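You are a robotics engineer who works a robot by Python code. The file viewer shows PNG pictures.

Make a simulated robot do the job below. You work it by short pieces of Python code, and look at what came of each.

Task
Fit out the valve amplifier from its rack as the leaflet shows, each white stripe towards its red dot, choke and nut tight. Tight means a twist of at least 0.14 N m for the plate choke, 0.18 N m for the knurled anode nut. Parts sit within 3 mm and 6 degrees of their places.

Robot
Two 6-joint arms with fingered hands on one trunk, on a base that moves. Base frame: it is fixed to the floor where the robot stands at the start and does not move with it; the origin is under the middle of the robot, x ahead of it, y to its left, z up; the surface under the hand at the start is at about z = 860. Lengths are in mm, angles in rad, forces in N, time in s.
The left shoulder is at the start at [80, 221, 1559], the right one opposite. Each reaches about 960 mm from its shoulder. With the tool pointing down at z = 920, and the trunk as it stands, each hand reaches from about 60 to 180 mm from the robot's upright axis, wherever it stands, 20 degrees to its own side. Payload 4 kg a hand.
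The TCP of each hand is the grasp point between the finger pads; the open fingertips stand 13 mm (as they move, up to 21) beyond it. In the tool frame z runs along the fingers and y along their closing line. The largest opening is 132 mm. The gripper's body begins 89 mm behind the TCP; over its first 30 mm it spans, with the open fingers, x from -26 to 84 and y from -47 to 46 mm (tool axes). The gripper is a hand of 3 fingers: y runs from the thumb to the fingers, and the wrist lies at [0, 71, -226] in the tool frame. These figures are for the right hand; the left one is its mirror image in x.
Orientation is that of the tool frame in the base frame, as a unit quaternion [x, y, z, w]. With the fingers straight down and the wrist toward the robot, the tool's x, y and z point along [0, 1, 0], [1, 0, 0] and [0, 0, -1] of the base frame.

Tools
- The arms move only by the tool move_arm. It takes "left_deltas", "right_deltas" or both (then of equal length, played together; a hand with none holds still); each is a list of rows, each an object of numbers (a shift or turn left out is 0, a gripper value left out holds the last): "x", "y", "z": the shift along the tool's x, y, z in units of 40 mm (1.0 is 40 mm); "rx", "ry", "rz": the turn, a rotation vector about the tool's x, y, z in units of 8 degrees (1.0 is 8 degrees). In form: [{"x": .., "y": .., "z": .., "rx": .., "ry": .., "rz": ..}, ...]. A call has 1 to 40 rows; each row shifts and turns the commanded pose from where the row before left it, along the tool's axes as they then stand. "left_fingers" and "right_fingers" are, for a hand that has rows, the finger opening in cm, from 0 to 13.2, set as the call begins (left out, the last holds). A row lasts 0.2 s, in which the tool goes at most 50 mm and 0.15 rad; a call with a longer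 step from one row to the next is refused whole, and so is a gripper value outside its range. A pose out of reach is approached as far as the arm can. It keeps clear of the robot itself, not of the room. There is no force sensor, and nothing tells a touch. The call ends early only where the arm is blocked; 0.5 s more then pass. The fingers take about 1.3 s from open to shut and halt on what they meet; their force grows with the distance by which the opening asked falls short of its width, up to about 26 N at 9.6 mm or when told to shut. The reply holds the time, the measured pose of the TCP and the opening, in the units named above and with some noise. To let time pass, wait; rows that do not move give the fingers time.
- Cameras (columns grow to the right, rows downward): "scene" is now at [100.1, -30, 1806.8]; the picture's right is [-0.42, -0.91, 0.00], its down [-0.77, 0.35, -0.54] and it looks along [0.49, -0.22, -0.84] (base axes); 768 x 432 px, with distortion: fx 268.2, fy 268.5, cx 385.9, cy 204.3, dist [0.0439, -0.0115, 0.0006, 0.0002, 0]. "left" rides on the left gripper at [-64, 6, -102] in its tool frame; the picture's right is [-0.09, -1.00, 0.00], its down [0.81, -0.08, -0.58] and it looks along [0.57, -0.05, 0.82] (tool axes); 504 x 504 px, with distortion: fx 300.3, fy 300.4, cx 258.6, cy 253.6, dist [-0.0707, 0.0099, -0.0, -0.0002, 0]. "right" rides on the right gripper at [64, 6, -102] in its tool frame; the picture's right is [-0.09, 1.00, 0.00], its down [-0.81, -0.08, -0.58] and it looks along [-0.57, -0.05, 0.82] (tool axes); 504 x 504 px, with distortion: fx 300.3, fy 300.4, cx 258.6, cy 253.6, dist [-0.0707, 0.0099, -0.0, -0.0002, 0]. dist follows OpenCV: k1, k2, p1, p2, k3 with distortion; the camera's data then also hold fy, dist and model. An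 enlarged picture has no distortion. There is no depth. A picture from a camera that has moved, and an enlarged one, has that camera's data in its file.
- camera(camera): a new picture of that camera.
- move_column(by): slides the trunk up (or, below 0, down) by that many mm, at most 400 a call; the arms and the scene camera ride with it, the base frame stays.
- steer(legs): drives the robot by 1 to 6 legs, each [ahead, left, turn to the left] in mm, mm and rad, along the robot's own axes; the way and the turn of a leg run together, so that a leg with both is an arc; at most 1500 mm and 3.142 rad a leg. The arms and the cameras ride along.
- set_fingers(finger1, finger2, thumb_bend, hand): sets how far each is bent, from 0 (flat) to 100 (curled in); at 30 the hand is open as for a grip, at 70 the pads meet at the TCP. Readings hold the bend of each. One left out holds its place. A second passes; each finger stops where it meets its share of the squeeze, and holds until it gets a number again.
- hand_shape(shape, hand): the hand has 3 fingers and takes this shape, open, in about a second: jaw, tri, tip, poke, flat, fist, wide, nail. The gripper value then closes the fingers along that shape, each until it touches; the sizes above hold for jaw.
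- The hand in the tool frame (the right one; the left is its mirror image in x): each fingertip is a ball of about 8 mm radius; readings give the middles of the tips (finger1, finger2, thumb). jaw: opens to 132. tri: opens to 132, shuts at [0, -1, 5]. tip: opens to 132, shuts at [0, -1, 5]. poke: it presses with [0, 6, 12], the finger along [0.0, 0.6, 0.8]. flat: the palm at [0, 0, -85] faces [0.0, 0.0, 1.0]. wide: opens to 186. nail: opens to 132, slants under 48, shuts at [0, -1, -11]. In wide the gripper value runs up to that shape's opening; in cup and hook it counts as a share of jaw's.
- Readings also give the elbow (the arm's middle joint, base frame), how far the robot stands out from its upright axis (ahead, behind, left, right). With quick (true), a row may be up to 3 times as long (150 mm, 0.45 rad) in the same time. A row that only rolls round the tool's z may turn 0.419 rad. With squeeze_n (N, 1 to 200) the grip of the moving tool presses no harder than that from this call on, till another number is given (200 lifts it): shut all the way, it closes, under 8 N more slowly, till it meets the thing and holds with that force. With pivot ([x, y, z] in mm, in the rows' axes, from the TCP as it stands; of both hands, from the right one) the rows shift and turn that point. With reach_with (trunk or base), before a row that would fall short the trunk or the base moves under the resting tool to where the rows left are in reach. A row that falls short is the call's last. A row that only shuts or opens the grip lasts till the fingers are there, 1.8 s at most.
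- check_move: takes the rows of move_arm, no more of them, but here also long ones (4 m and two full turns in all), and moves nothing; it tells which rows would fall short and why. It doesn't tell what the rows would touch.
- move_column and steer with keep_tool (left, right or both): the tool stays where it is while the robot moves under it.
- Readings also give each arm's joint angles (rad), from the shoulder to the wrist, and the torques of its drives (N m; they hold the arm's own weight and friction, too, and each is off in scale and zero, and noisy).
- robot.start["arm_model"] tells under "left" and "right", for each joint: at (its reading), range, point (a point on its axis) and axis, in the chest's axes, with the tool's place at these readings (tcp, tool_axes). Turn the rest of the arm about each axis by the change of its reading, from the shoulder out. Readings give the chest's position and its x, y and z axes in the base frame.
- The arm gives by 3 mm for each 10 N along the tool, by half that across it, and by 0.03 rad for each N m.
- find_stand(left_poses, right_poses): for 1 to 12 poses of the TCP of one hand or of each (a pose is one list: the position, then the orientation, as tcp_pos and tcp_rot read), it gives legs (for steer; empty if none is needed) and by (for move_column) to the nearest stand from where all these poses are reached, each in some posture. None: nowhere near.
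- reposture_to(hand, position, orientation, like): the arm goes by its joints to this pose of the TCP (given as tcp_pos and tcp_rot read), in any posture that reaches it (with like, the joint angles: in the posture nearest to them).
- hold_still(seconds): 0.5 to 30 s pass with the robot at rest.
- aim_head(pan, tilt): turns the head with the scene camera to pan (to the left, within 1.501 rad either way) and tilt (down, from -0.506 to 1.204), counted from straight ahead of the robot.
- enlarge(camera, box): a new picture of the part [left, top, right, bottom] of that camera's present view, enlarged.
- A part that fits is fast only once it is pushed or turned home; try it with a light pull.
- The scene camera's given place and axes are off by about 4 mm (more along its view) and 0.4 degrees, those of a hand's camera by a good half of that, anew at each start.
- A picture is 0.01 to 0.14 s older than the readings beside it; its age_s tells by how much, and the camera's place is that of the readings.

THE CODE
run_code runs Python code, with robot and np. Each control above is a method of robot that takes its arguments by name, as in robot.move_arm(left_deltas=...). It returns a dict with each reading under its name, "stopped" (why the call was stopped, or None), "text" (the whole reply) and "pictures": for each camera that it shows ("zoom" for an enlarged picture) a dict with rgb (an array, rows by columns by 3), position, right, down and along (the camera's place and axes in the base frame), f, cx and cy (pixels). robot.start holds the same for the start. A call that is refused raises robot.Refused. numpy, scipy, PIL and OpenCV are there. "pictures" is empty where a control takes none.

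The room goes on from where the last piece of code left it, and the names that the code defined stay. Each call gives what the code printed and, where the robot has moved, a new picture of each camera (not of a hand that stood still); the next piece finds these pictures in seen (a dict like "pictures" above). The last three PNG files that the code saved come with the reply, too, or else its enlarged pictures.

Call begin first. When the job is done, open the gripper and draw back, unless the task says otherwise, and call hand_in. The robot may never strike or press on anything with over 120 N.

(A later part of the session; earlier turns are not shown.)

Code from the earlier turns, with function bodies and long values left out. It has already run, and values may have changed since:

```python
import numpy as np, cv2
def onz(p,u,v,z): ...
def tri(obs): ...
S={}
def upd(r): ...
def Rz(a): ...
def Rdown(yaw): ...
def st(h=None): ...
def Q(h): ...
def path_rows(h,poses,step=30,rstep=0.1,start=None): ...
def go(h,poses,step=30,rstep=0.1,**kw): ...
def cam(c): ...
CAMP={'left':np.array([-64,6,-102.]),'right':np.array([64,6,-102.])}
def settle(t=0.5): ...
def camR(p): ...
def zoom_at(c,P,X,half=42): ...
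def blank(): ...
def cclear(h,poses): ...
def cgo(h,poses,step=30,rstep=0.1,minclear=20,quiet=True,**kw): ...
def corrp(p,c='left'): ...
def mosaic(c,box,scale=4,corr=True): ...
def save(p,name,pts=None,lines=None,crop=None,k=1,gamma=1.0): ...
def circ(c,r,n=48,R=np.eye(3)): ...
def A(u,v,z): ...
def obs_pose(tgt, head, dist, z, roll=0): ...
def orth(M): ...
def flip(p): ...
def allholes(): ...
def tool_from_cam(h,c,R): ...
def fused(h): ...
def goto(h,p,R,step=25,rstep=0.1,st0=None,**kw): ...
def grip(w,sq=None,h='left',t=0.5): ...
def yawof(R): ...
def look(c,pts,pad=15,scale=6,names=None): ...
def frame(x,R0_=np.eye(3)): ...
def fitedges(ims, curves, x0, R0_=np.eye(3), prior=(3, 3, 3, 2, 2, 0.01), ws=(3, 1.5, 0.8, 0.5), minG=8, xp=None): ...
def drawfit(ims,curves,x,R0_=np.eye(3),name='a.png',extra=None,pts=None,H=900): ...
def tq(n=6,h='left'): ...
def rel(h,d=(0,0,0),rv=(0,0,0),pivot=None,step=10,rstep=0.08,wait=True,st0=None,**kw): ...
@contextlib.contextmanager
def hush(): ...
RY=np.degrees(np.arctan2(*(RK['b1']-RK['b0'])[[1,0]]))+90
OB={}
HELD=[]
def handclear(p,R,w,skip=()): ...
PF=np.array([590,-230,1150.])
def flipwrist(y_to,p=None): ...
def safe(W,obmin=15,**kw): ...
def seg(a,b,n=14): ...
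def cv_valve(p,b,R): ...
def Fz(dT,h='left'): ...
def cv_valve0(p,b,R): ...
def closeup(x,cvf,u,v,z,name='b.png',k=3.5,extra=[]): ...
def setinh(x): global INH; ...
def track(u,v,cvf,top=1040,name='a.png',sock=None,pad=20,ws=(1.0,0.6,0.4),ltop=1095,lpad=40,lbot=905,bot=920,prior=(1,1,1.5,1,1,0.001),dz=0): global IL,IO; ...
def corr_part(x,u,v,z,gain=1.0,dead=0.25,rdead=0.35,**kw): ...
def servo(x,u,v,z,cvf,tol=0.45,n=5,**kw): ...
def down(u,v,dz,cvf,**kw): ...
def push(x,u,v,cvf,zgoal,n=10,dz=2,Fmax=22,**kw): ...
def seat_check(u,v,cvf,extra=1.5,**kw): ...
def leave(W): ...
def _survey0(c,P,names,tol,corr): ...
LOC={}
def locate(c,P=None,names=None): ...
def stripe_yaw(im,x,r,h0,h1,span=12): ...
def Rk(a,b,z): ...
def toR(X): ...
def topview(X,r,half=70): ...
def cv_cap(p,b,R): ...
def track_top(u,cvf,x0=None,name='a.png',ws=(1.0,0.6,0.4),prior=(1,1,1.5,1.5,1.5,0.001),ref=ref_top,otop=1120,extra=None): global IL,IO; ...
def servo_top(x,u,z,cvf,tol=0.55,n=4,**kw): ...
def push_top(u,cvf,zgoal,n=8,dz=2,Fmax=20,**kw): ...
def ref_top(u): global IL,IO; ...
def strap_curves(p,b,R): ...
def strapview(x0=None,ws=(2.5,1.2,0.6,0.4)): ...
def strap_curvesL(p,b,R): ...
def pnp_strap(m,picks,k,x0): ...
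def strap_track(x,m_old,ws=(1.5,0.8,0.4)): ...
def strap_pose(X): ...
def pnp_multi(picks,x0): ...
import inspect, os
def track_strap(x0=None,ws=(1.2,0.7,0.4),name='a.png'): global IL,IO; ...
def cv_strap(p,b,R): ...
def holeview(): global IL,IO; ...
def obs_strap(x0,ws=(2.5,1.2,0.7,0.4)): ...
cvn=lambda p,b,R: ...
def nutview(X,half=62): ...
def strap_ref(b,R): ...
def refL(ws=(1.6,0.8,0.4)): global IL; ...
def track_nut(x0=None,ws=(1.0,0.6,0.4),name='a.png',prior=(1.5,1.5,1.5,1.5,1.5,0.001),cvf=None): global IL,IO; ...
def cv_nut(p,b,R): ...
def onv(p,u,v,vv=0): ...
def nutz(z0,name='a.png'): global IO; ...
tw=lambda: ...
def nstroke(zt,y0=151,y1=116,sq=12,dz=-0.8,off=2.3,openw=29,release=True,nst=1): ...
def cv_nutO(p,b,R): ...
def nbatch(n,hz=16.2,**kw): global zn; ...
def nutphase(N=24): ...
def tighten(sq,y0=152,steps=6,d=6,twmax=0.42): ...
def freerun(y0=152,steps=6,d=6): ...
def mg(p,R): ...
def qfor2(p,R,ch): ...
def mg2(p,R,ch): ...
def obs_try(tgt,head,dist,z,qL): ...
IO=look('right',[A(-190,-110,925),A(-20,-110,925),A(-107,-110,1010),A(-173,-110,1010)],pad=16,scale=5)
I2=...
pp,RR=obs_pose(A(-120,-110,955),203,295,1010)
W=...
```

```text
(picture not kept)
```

```python
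rows=path_rows('right',[(pp,RR)],15,0.1); print(robot.check_move(right_deltas=rows)['text'][:900]); print(S.get('right_elbow'),[k for k in S])
for head,dist,z in ((205,320,1012),(215,300,1010),(215,330,1015),(225,330,1015),(195,330,1015),(205,350,1018)):
    p_,R_=obs_pose(A(-120,-110,955),head,dist,z); print(head,dist,p_.round(),robot.check_move(right_deltas=path_rows('right',[(p_,R_)],15,0.1))['text'][:300])
```

```text
right hand would fall short: row 1, 2, 3, 4, 5, 6, 7 (row 1: the arm would meet the robot's body; short by 14.0 mm and 0.035 rad; no clear posture reaches the last pose from here; it does with the base 100.0 mm ahead and 0.0 to the left; it does with the tool turned by [0.157, 0.087, 0.175] rad about the base axes; with reach_with the robot looks for a place from which the rows are in reach)
right fingertips at the last pose, as now bent (base frame): [[58.0, -418.0, 965.0], [73.0, -409.0, 982.0], [131.0, -546.0, 983.0]]
[-39.0, -172.7, 1204.6] ['stopped', 'time_s', 'left_tcp_pos', 'left_tcp_rot', 'left_grip_width', 'left_shape', 'left_bend', 'left_fingertips', 'left_joint angles', 'left_joint torques', 'left_elbow', 'right_tcp_pos', 'right_tcp_rot', 'right_grip_width', 'right_shape', 'right_bend', 'right_fingertips', 'right_joint angles', 'right_joint torques', 'right_elbow', 'trunk travel left (down, up)', 'robot x, y, heading', 'stands out', 'chest position', 'chest axes', 'head pan, tilt', 'arm_model', "left joints allow a turn about the tool's z of", "right joints allow a turn about the tool's z of", 'right hand out of reach, approached as far as the arm can']
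205 320 [  75. -498.  985.] right hand would fall short: row 1, 2, 3, 4, 5 (row 1: the arm would meet the robot's body; short by 14.0 mm and 0.052 rad; the last pose is in reach with the trunk moved by -200.0 mm; with reach_with the robot looks for a place from which the rows are in reach)
right fingertips at the last pose, as
215 300 [ 109. -517.  982.] right hand would fall short: row 1, 2, 3, 4, 5, 6, 7 (row 1: the arm would meet the robot's body; short by 12.0 mm and 0.07 rad; another posture of the arm reaches the last pose; with reach_with the robot looks for a place from which the rows are in reach)
right fingertips at the last pose, as now b
215 330 [  85. -534.  987.] every row is in reach
right fingertips at the last pose, as now bent (base frame): [[35.0, -479.0, 970.0], [48.0, -468.0, 987.0], [134.0, -590.0, 989.0]]
225 330 [ 109. -562.  987.] every row is in reach
right fingertips at the last pose, as now bent (base frame): [[50.0, -517.0, 970.0], [61.0, -504.0, 987.0], [167.0, -609.0, 989.0]]
195 330 [  54. -467.  987.] right hand would fall short: row 1, 2, 3, 4, 5, 6 (row 1: the arm would meet the robot's body; short by 14.0 mm and 0.017 rad; no clear posture reaches the last pose from here; it does with the base 100.0 mm ahead and 0.0 to the left; it does with the tool turned by [0.175, -0.122, 0.14] rad about t
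205 350 [  48. -510.  991.] every row is in reach
right fingertips at the last pose, as now bent (base frame): [[9.0, -448.0, 974.0], [23.0, -439.0, 990.0], [87.0, -574.0, 992.0]]
at 1645 s; pictures: scene
```

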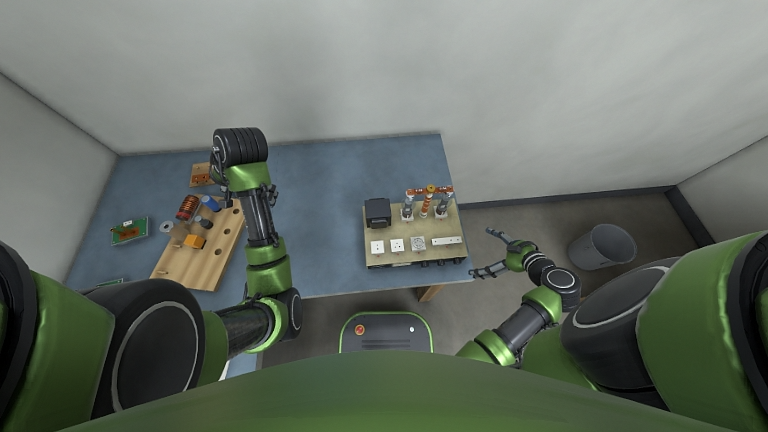

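```python
def run_rows(h,rows,**kw):
    for i in range(0,len(rows),40):
        r=upd(robot.move_arm(**{h+'_deltas':rows[i:i+40]},**kw))
        short=[k for k in r if 'out of reach' in k]
        if short: raise RuntimeError('SHORT '+r['text'][:300])
        if r['stopped']: print('STOPPED',r['stopped']); break
    return r
def rgo(W,step=15):
    t=robot.check_move(right_deltas=path_rows('right',W,step,0.1))['text']; assert 'every row is in reach' in t,t[:300]
    c=cclear('right',W); print(c); assert c['ob']>15 and c['arm']>30 and c['z']>940,c
    go('right',W,step); settle()
rgo([obs_pose(A(-120,-110,955),207,352,1024)])
with hush(): IO=look('right',[A(-190,-110,925),A(-20,-110,925),A(-107,-110,1010),A(-173,-110,1010)],pad=16,scale=5)
save(IO,'a.png',pts=allholes(),k=1.2); print(IO['c'],LOC)
safe([(np.array([690,-120,1090.]),Rdown(240)),(np.array([801,-18,1025.]),Rdown(275))])
M1=mosaic('left',[100,60,420,420],3); save(M1,'b.png',lines=[circ([*OB[k][:2],OB[k][3]],OB[k][2]) for k in('rsmall','rcan','rrelay','recap')])
```

```text
{'leaf': 530, 'wall': 510, 'z': 966, 'arm': 254, 'ob': 85, 'err': np.float64(0.0), 'margin': 0.38}
[ -55.008 -570.405 1025.332] {'right': ['cap', 'coil', 'd_cap', 'd_coil', 'd_relay', 'd_small', 'd_v1', 'd_v2', 'relay'], 'left': ['relay']}
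{'leaf': 135, 'wall': 317, 'z': 1003, 'arm': 268, 'ob': 48, 'err': np.float64(0.0), 'margin': 0.09}
at 1650 s; pictures: scene, right, left, a.png, b.png
```

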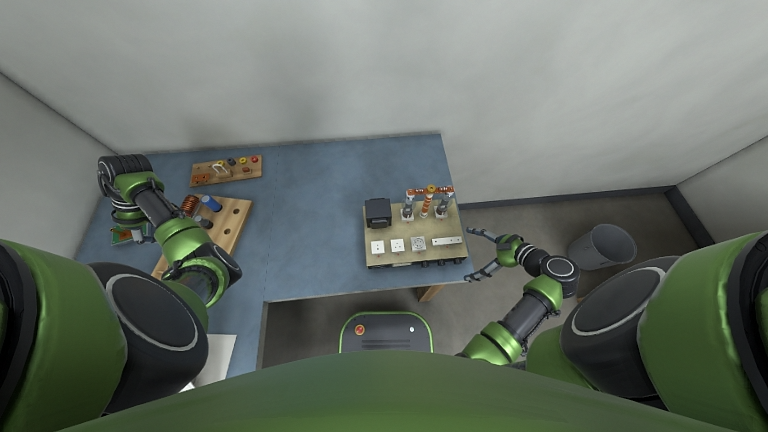

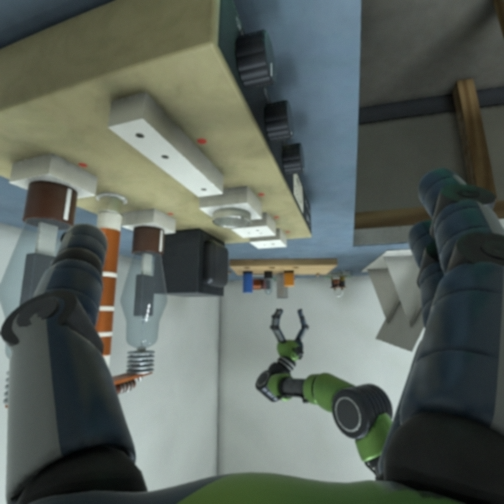

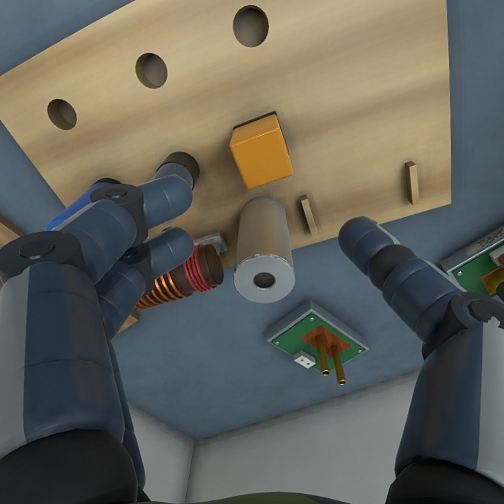

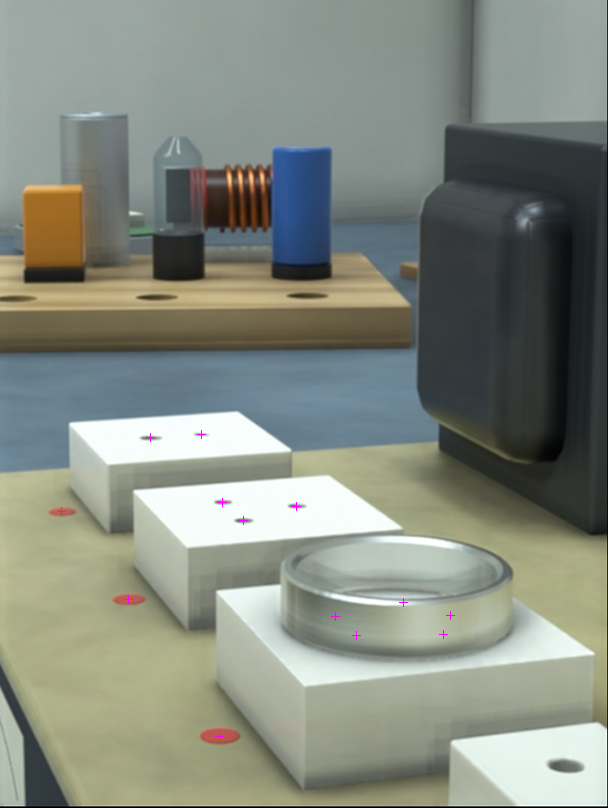

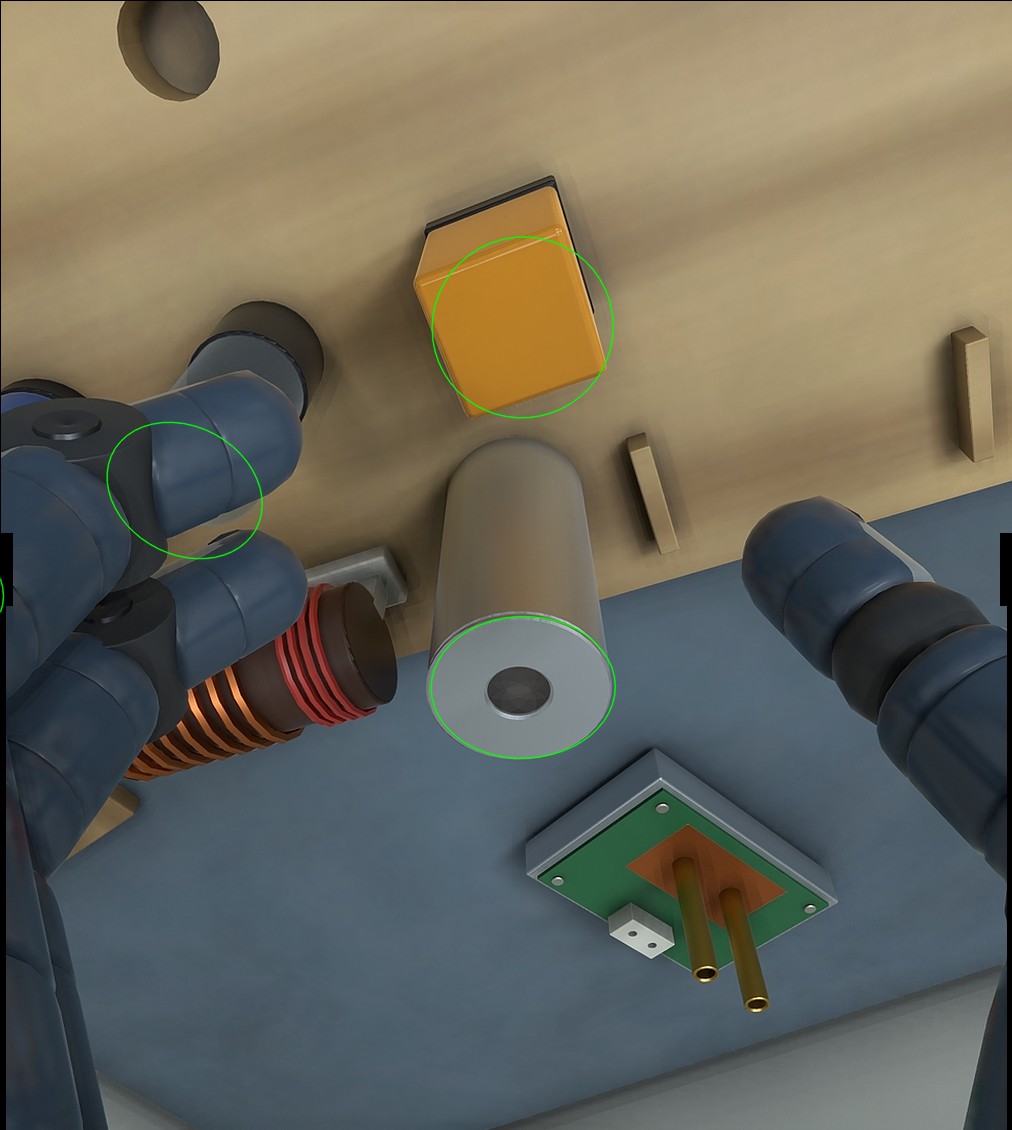

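```python
for uv in ((413,285),(561,224),(608,372),(469,420)): print(onz(M1,*uv,934).round(1), toR(onz(M1,*uv,934)).round(1))
grip(44)
safe([(np.array([800,-17,1003.]),Rdown(290)),(np.array([800,-17,985.]),Rdown(300.1))],obmin=8)
M2=mosaic('left',[130,90,370,340],4); save(M2,'b.png',lines=[circ([*OB[k][:2],OB[k][3]],OB[k][2]) for k in('rsmall','rcan','rrelay','recap')]); st('left')
```

```text
[797.3 -40.4 934. ] [-717.7 -215.3 -588. ]
[780.4 -13.1 934. ] [-717.2 -183.4 -591.4]
[808.    3.4 934. ] [-740.4 -181.1 -569.2]
[824.3 -24.5 934. ] [-740.3 -213.3 -566.3]
grip 44.5 [[-11.8, 30.4, 5.1], [11.4, 29.8, 5.7], [0.4, -31.1, 3.8]] [57.0, 57.0, 56.0]
{'leaf': 139, 'wall': 304, 'z': 963, 'arm': 301, 'ob': 21, 'err': np.float64(0.0), 'margin': 0.08}
left p [799.3 -18.5 986.8] y [ 0.5   -0.866  0.   ] z [ 0.  0. -1.] w 44.5 q [0.801, 0.545, 0.0, 1.007, -0.593, -1.936, -1.058]
base [46.4, -99.1, -0.897] chest [48.9, -98.8, 1558.8] t 1654.6 stopped None
at 1655 s; pictures: scene, left, b.png
```

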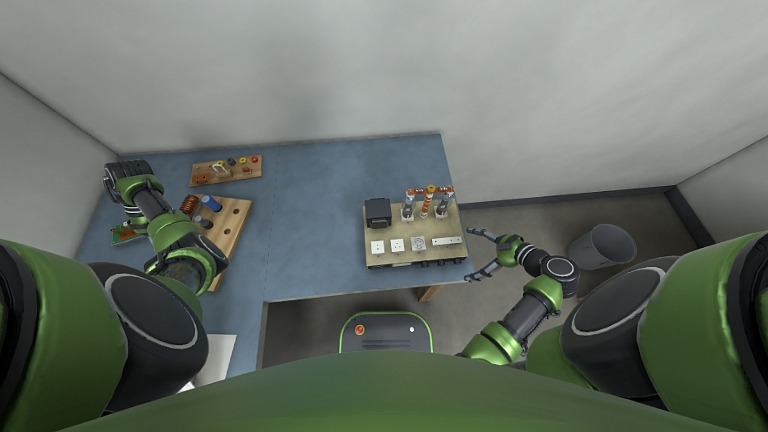

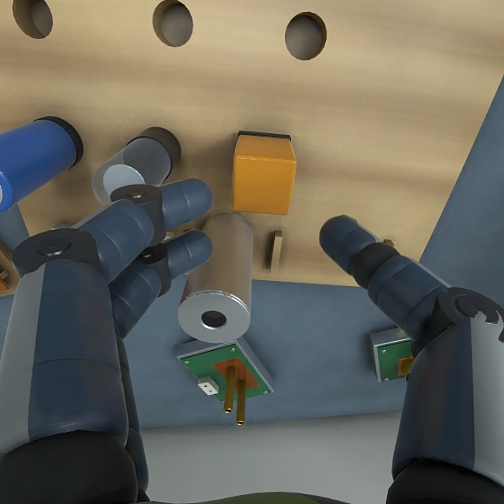

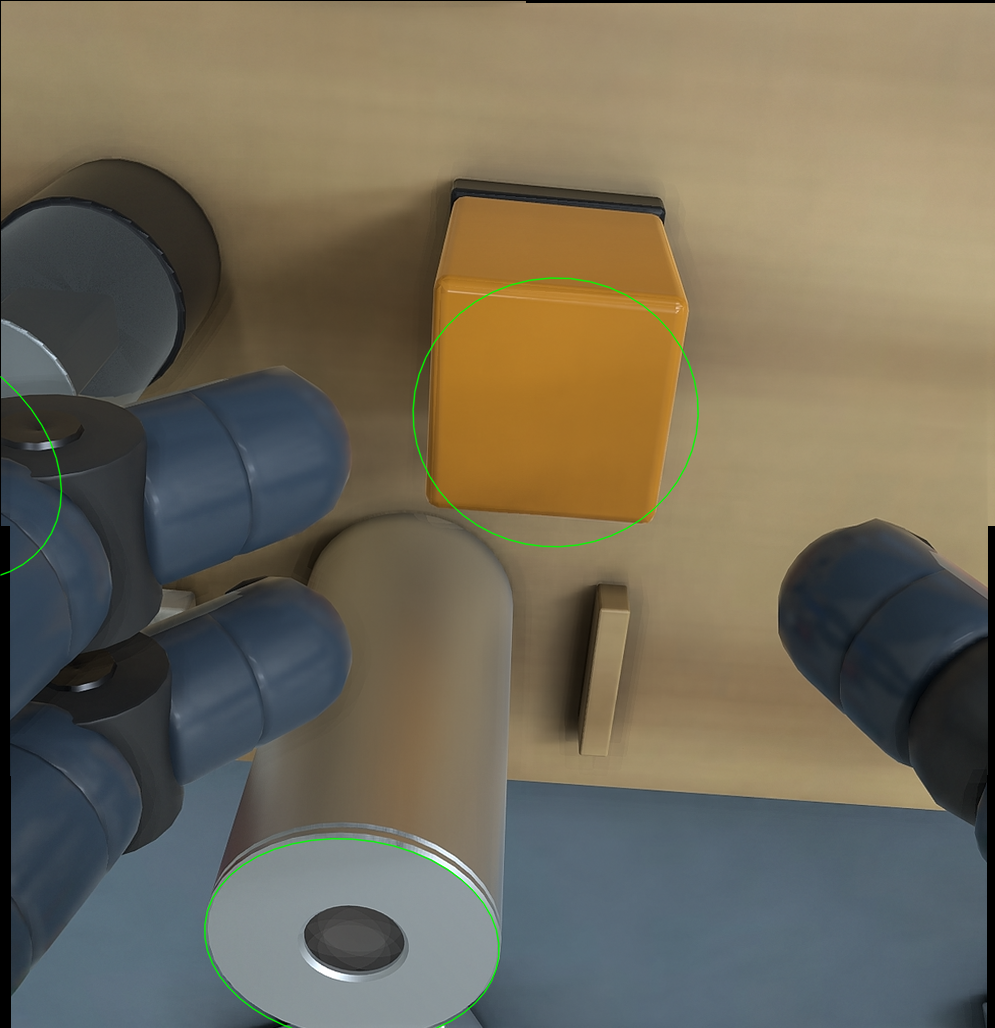

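```python
for a,b in (((413,285),(435,277)),((561,224),(690,298)),((608,372),(654,523)),((469,420),(425,505))): print(tri([(M1,*a),(M2,*b)]))
RR_=Rz(RY+90)   # part frame on the rack: -y (stripe side) points to heading RY
def cv_reltop(p,b,R,hs=16):
    P_=lambda u,v,h=0:b+R@[u,v,h]
    return [seg(P_(s*hs,-12,-1.2),P_(s*hs,12,-1.2),12) for s in(1,-1)]+[seg(P_(-12,-hs+0.2,-0.7),P_(12,-hs+0.2,-0.7),12)]
M1['cam']=M2['cam']='left'
xr=fitedges([M1,M2],cv_reltop,np.r_[802.3,-18.5,934,0,0,0],RR_,prior=(3,3,3,.001,.001,3),ws=(2,1.2,0.6,0.4)); print(xr)
b,R=frame(xr,RR_); sq_=lambda h,hs:np.array([b+R@[x,y,h] for x,y in((-hs,-hs),(hs,-hs),(hs,hs),(-hs,hs),(-hs,-hs))])
drawfit([M1,M2],cv_reltop,xr,RR_,extra=[sq_(-44,17),sq_(-51.5,17),sq_(0,14)],name='a.png')
OB['rsmall']=(*OB['rsmall'][:2],13.5,951); OB['rsmall2']=(*OB['rsmall'][:2],7,963)
for z in (934,931,928): print(z,[handclear(np.r_[xr[:2],z],Rdown(300.1),w,skip=('rrelay',)) for w in (44,40,30)])
```

```text
(array([795.629, -40.2  , 937.212]), [0.69, 0.69])
(array([778.885, -13.615, 939.735]), [0.41, 0.41])
(array([806.594,   2.869, 936.973]), [0.41, 0.41])
(array([823.044, -24.509, 935.952]), [0.4, 0.4])
fit res [(12, -0.01, 0.06), (12, 0.26, 0.07), (12, -0.16, 0.06), (12, -0.0, 0.04), (12, -0.12, 0.06), (12, 0.25, 0.06)]
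[800.864 -18.752 937.766  -0.      0.     -0.644]
934 [[('rsmall', 0.2), ('rsmall2', 2.0), ('rcan', 24.0)], [('rsmall', 1.4), ('rsmall2', 2.8), ('rcan', 23.7)], [('rsmall', 2.7), ('rsmall2', 4.1), ('rcan', 23.3)]]
931 [[('rsmall', -1.6), ('rsmall2', 0.9), ('rcan', 24.0)], [('rsmall', -1.0), ('rsmall2', 1.4), ('rcan', 23.7)], [('rsmall', 0.6), ('rsmall2', 2.7), ('rcan', 23.3)]]
928 [[('rsmall', -3.6), ('rsmall2', 0.0), ('rcan', 24.0)], [('rsmall', -2.9), ('rsmall2', 0.5), ('rcan', 23.7)], [('rsmall', -0.9), ('rsmall2', 1.9), ('rcan', 23.3)]]
at 1655 s; pictures: a.png
```

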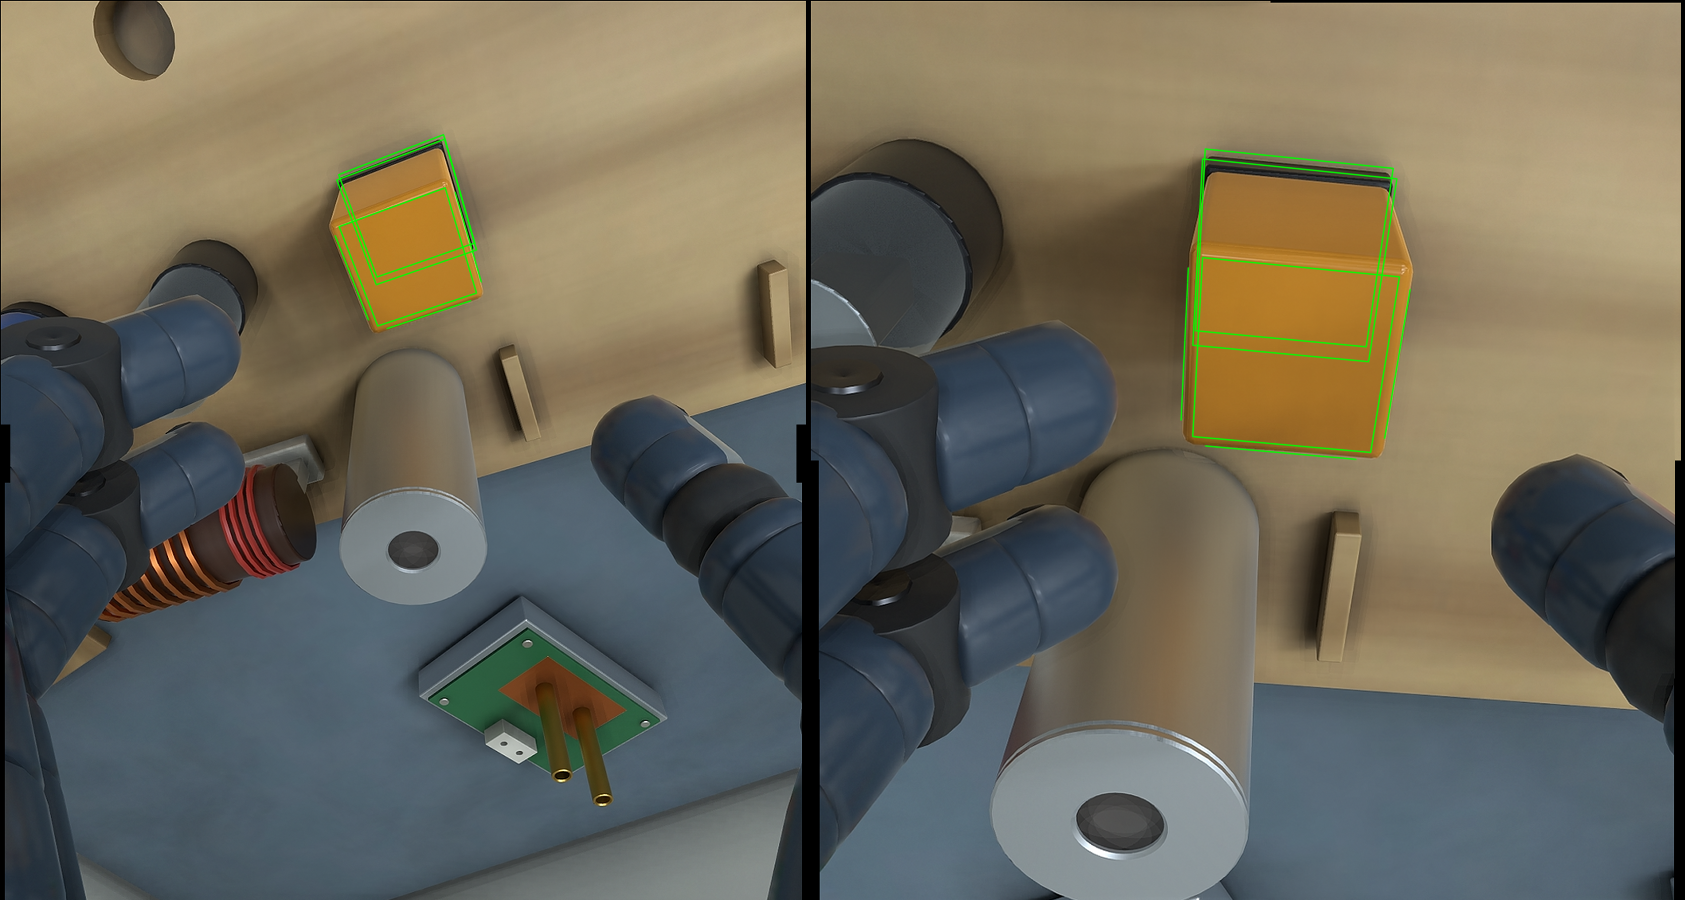

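```python
def rackside(X,name='a.png',k=3.0,half=42):
    P=cam('right'); z=flip(zoom_at('right',P,X,half)); save(z,name,k=k,crop=[100,100,404,404]); return z
def relview(x0,name='b.png'):
    P=cam('left'); z=corrp(zoom_at('left',P,x0[:3],70)); z['cam']='left'
    with hush(): x=fitedges([z],cv_reltop,x0,RR_,prior=(3,3,1,.001,.001,3),ws=(2,1.2,0.6,0.4))
    p,R=tool_from_cam('left',z['position'],orth(camR(z))); o=R.T@(x[:3]-p); ye=(yawof(R)-(RY+270+x[5])+180)%360-180
    print('top',x.round(1),'in tool',o.round(2),'yaw err %.2f'%ye); b,Rp=frame(x,RR_); save(z,name,k=1.5,lines=cv_reltop(z,b,Rp)); return x,o,ye
grip(40)
xr[2]=937.3; R=Rdown(300.1+xr[5])
goto('left',np.r_[xr[:2],958],R,step=8)
xr,o,ye=relview(xr); rackside(np.array([815,-45,960.]))
```

```text
grip 39.4 [[-11.5, 28.5, 5.1], [12.0, 28.2, 5.3], [-0.6, -28.9, 4.1]] [58.0, 58.0, 58.0]
top [799.6 -19.  935.3  -0.    0.    0. ] in tool [ 0.41 -1.11 21.87] yaw err -0.72
at 1658 s; pictures: scene, left, b.png, a.png
```

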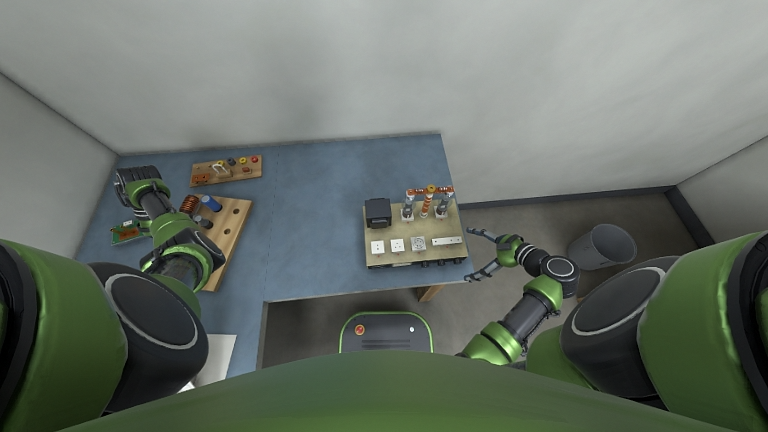

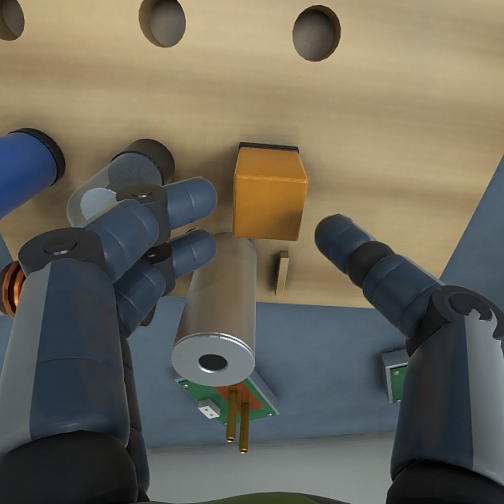

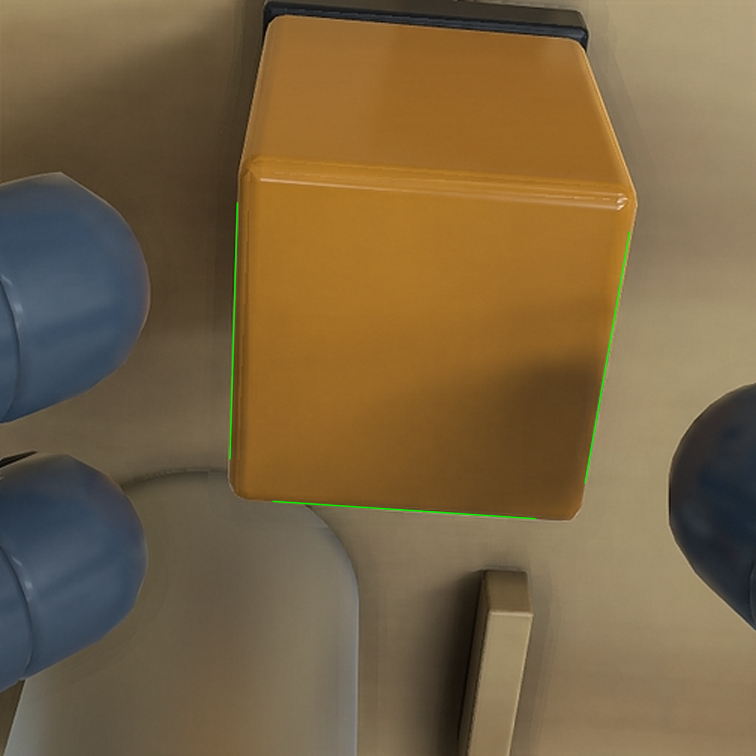

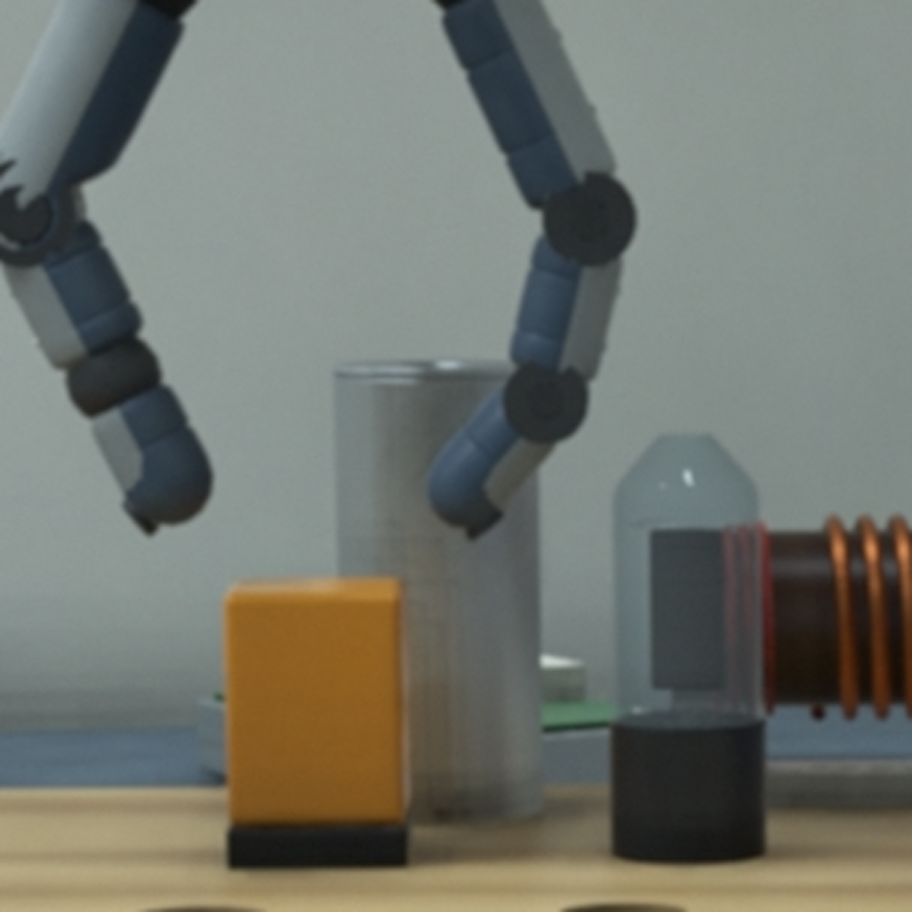

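```python
rel('left',R@[0.4,-1.1-0.4,0]+[0,0,-12],[0,0,0.6],step=4)
xr,o,ye=relview(xr); rackside(np.array([815,-45,950.]),'c.png',k=2)
rel('left',R@[o[0]*0.7,(o[1]-0.2)*0.7,0]+[0,0,-(o[2]+1.0)],step=3)
xr,o,ye=relview(xr); rackside(np.array([815,-45,945.]))
```

```text
top [800.8 -18.5 936.4  -0.    0.    0.1] in tool [0.   0.77 9.58] yaw err -0.18
top [800.4 -19.4 935.6  -0.    0.   -0.2] in tool [-0.54  0.59  0.27] yaw err 0.08
at 1661 s; pictures: scene, left, c.png, b.png, a.png
```

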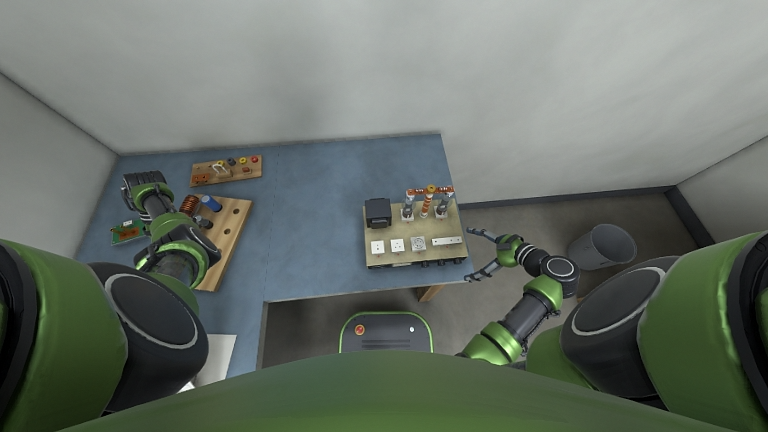

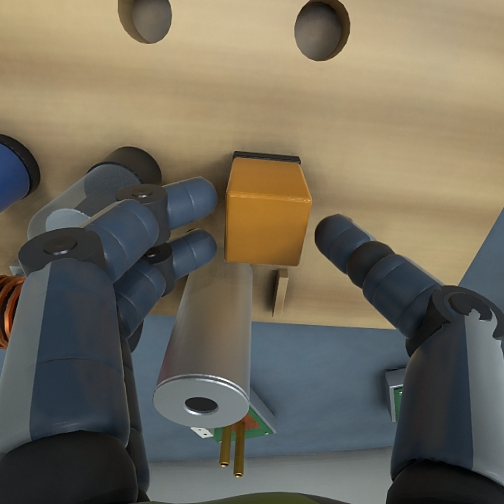

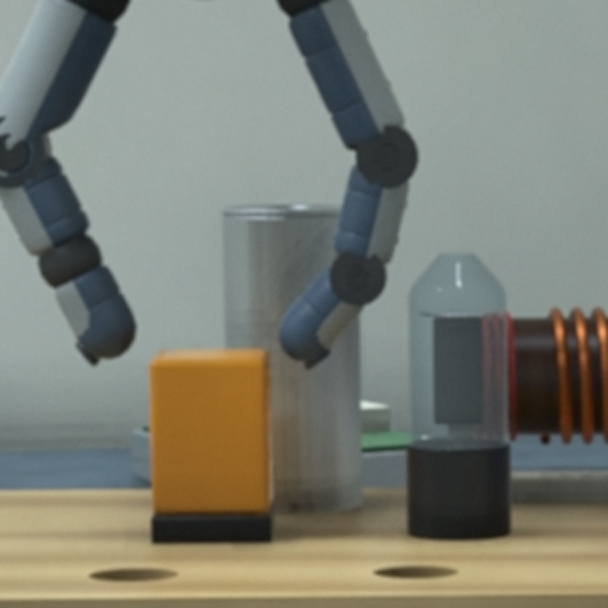

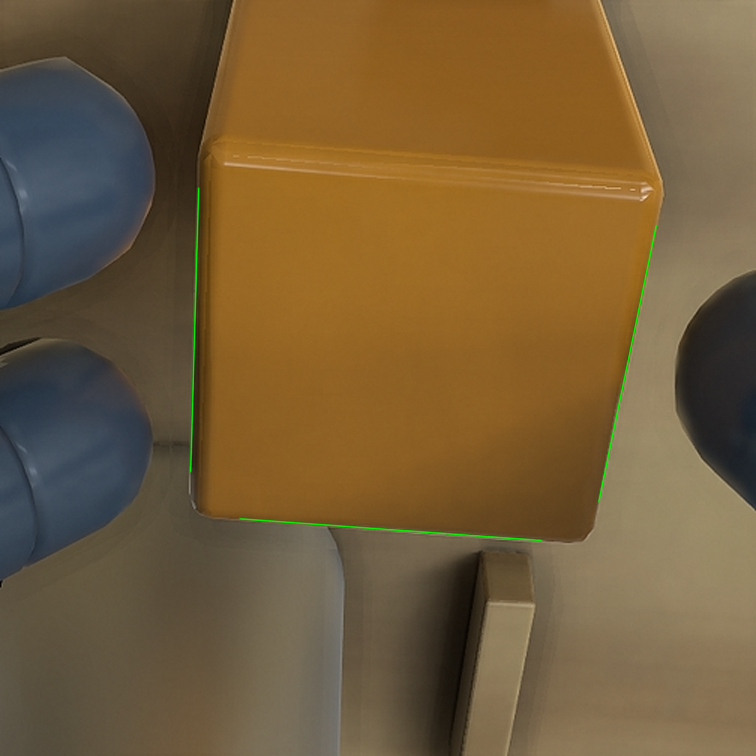

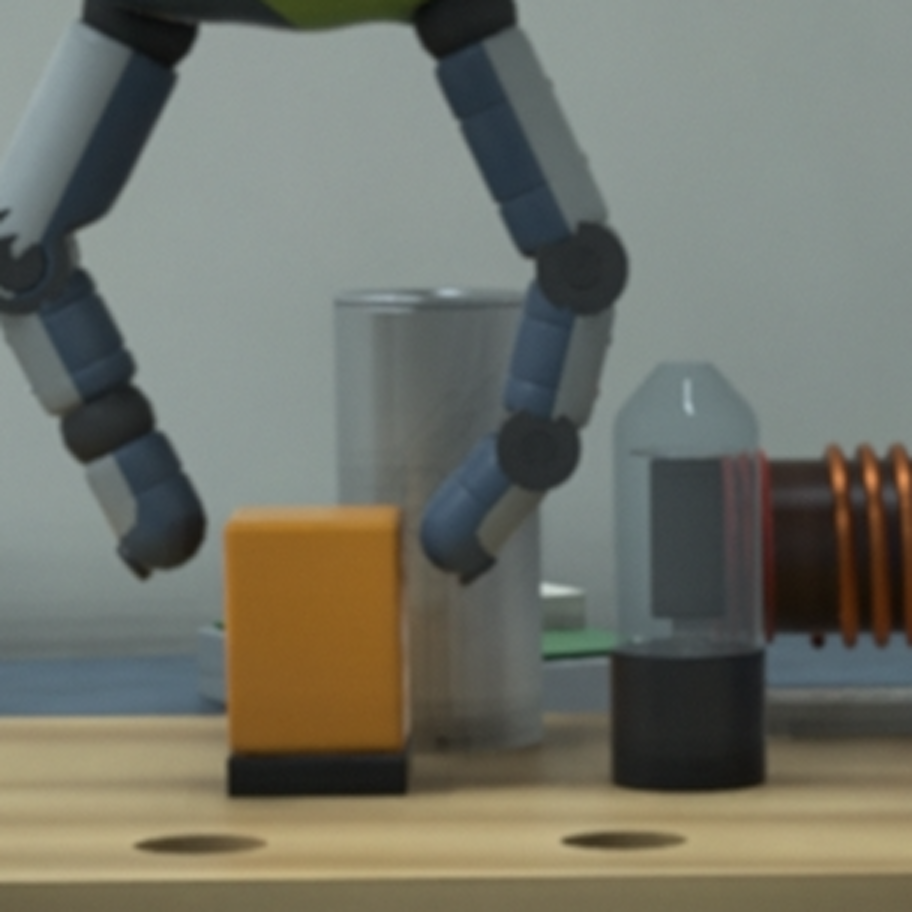

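```python
rel('left',R@[-0.4,0.3,0]+[0,0,-5],step=2.5)
rackside(np.array([815,-45,945.]),'c.png',k=2)
T0=tq(2)
grip(0,sq=5,t=1); grip(0,sq=18)
xr,o,ye=relview(xr); print(Fz(tq(2)-T0))
for i in range(3):
    rel('left',[0,0,4],step=2); print(Fz(tq(1)-T0).round(1),S['left_fingertips'])
rackside(np.array([815,-45,945.]))
```

```text
grip 28.6 [[-12.1, 22.8, 5.3], [12.4, 22.8, 5.7], [-0.4, -22.6, 4.3]] [61.0, 61.0, 61.0]
grip 27.9 [[-11.9, 22.2, 5.1], [12.4, 22.6, 5.3], [-0.3, -21.4, 3.8]] [62.0, 61.0, 61.0]
top [802.5 -18.2 935.1  -0.    0.   -0.3] in tool [ 0.53  0.2  -4.57] yaw err 0.15
[-0.105  0.011  0.411]
[-0.  -0.1  0.6] [[-11.9, 22.2, 5.1], [12.4, 22.6, 5.3], [-0.3, -21.4, 3.8]]
[-0.  -0.2  0.9] [[-11.9, 22.2, 5.1], [12.4, 22.6, 5.3], [-0.3, -21.4, 3.8]]
[-0.1 -0.4  0.7] [[-11.9, 22.2, 5.1], [12.4, 22.6, 5.3], [-0.3, -21.4, 3.8]]
at 1674 s; pictures: scene, left, c.png, b.png, a.png
```

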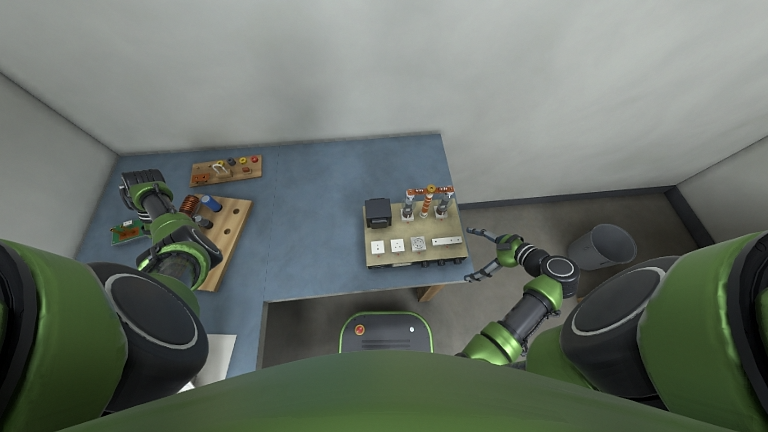

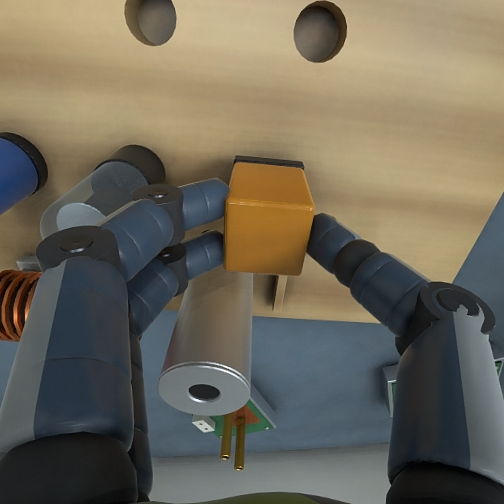

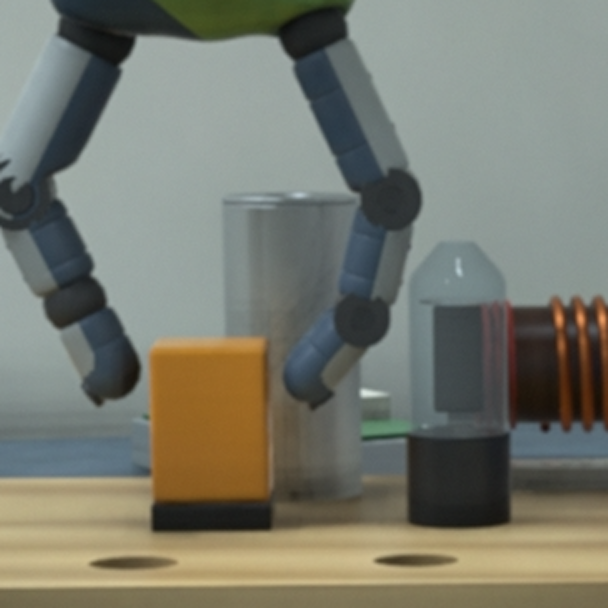

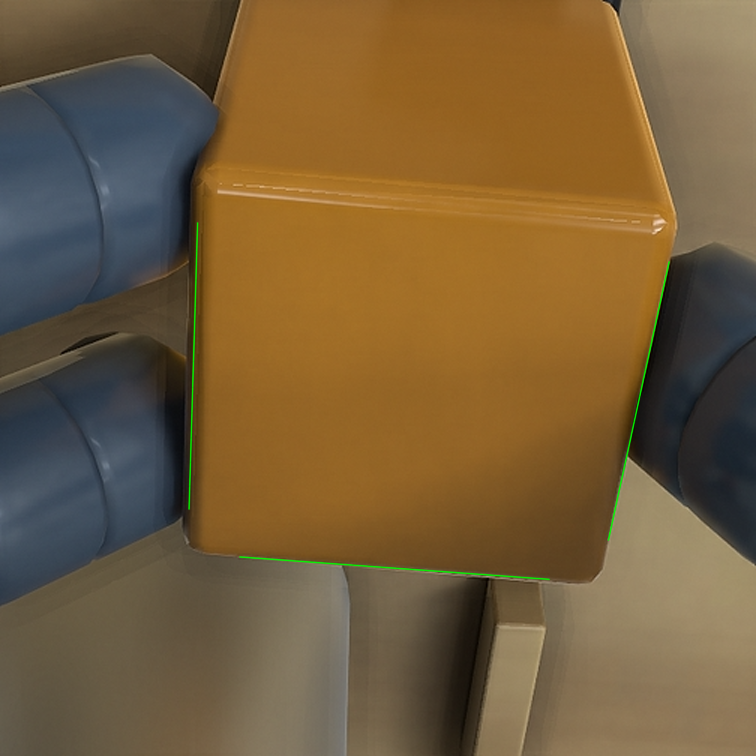

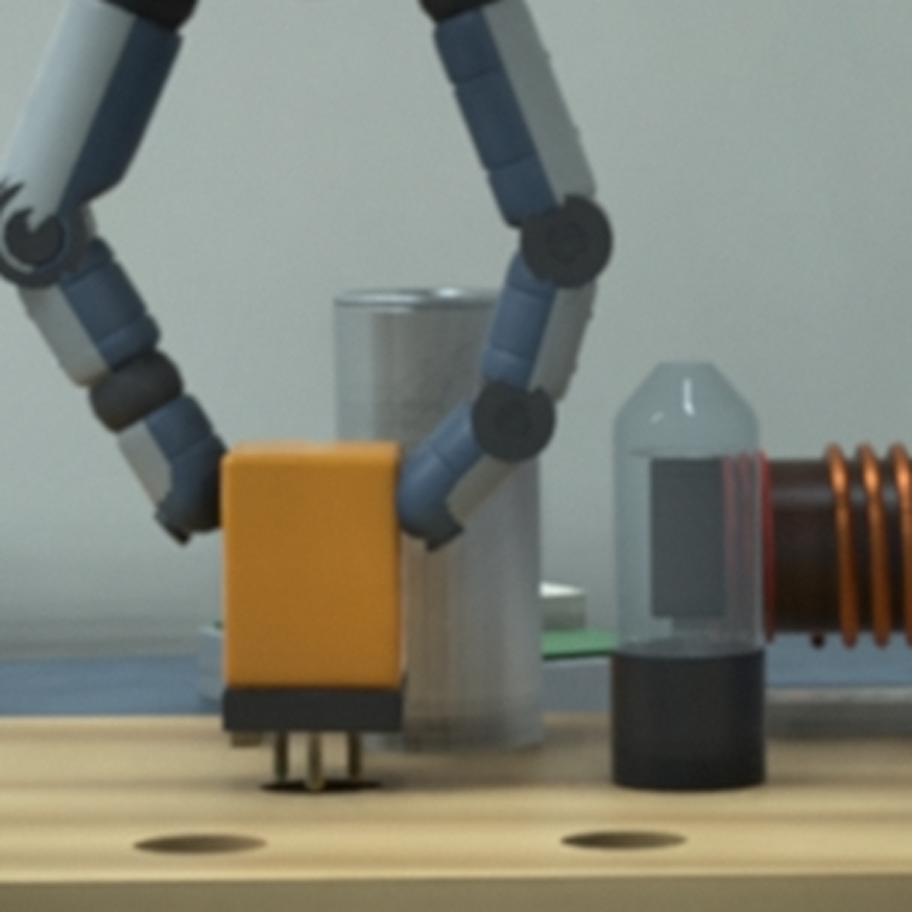

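```python
del OB['rrelay']
HELD[:]=[(0,0,10,22),(0,0,35,22),(0,0,52,12)]
p0=fused('left')[0]
W=[(p0+[0,0,40],Rdown(300)),(np.array([715,-68,1000.]),Rdown(280)),(np.array([650,-150,1100.]),Rdown(235)),(PF,Rdown(212))]
c=cclear('left',W); print(c); assert c['err']<1 and c['heldz']>875
rel('left',[0,0,40],step=10)
safe(W[1:],obmin=10)
flipwrist(85); st('left'); print(S['left_fingertips'])
W=[(np.array([420,-320,1110.]),Rdown(55)),(A(-107,-110,1075),Rdown(43.6)),(A(-107,-110,1010),Rdown(43.6))]
print(cclear('left',W))
```

```text
{'leaf': 134, 'wall': 302, 'z': 960, 'arm': 263, 'heldz': 918, 'ob': 24, 'err': np.float64(0.0), 'margin': 0.03}
{'leaf': 134, 'wall': 312, 'z': 967, 'arm': 263, 'heldz': 925, 'ob': 38, 'err': np.float64(0.0), 'margin': 0.03}
clear {'leaf': 155, 'wall': 239, 'z': 1123, 'arm': 262, 'heldz': 1086, 'ob': 231}
left p [ 594.2 -232.6 1148.7] y [0.094 0.996 0.008] z [-0.002  0.008 -1.   ] w 28.4 q [0.501, 0.089, 0.0, 2.164, 0.709, -1.918, 2.239]
base [46.4, -99.1, -0.897] chest [46.7, -100.6, 1558.6] t 1689.5 stopped None
[[-11.5, 20.7, 4.6], [11.7, 20.5, 5.9], [0.2, -23.1, 4.6]]
{'leaf': 161, 'wall': 353, 'z': 988, 'arm': 128, 'heldz': 946, 'ob': 39, 'err': np.float64(0.0), 'margin': 0.09}
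at 1690 s; pictures: scene, left
```

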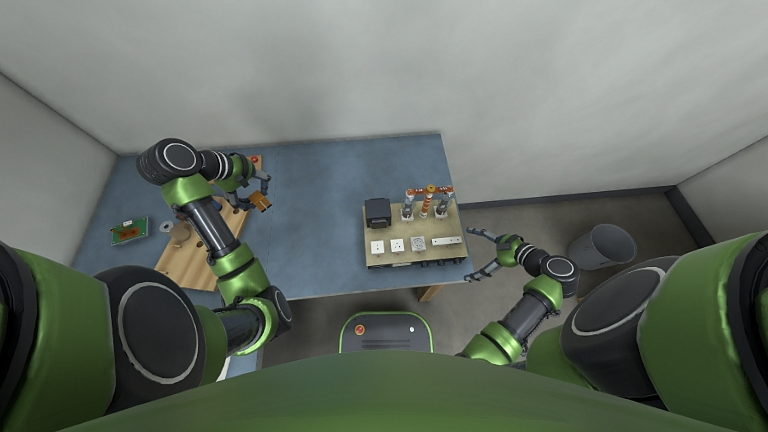

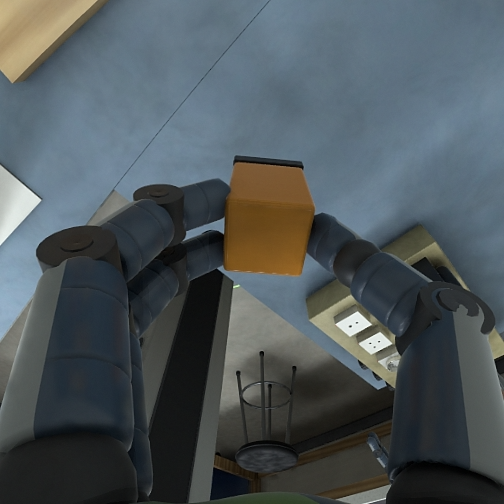

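```python
safe(W,obmin=15); st('left')
IO=look('right',[A(-107,-110,920),A(-107,-110,1020)],pad=24,scale=6); IL=look('left',[A(-107,-110,905),A(-107,-110,1020)],pad=50,scale=5)
save(IO,'a.png',pts=allholes(),k=1.3); save(IL,'b.png',pts=allholes())
```

```text
{'leaf': 161, 'wall': 353, 'z': 988, 'arm': 128, 'heldz': 946, 'ob': 39, 'err': np.float64(0.0), 'margin': 0.09}
left p [ 248.1 -422.7 1010. ] y [0.723 0.691 0.002] z [ 0.006 -0.002 -1.   ] w 28.4 q [-0.586, -0.077, 0.0, 1.916, 0.532, -1.382, 2.265]
base [46.4, -99.1, -0.897] chest [46.0, -100.8, 1558.6] t 1694.0 stopped None
locate right 14 ['cap', 'coil', 'd_cap', 'd_coil', 'd_relay', 'd_small', 'd_v1', 'd_v2', 'relay'] err 0.22 [-0.3 -1.7 -0.4  0.6 -0.4 -0.7]
locate left 3 ['cap', 'd_v1'] err 0.03 [ 0.6  0.2 -0.3  0.2 -0.2 -1.9]
at 1694 s; pictures: scene, left, a.png, b.png
```

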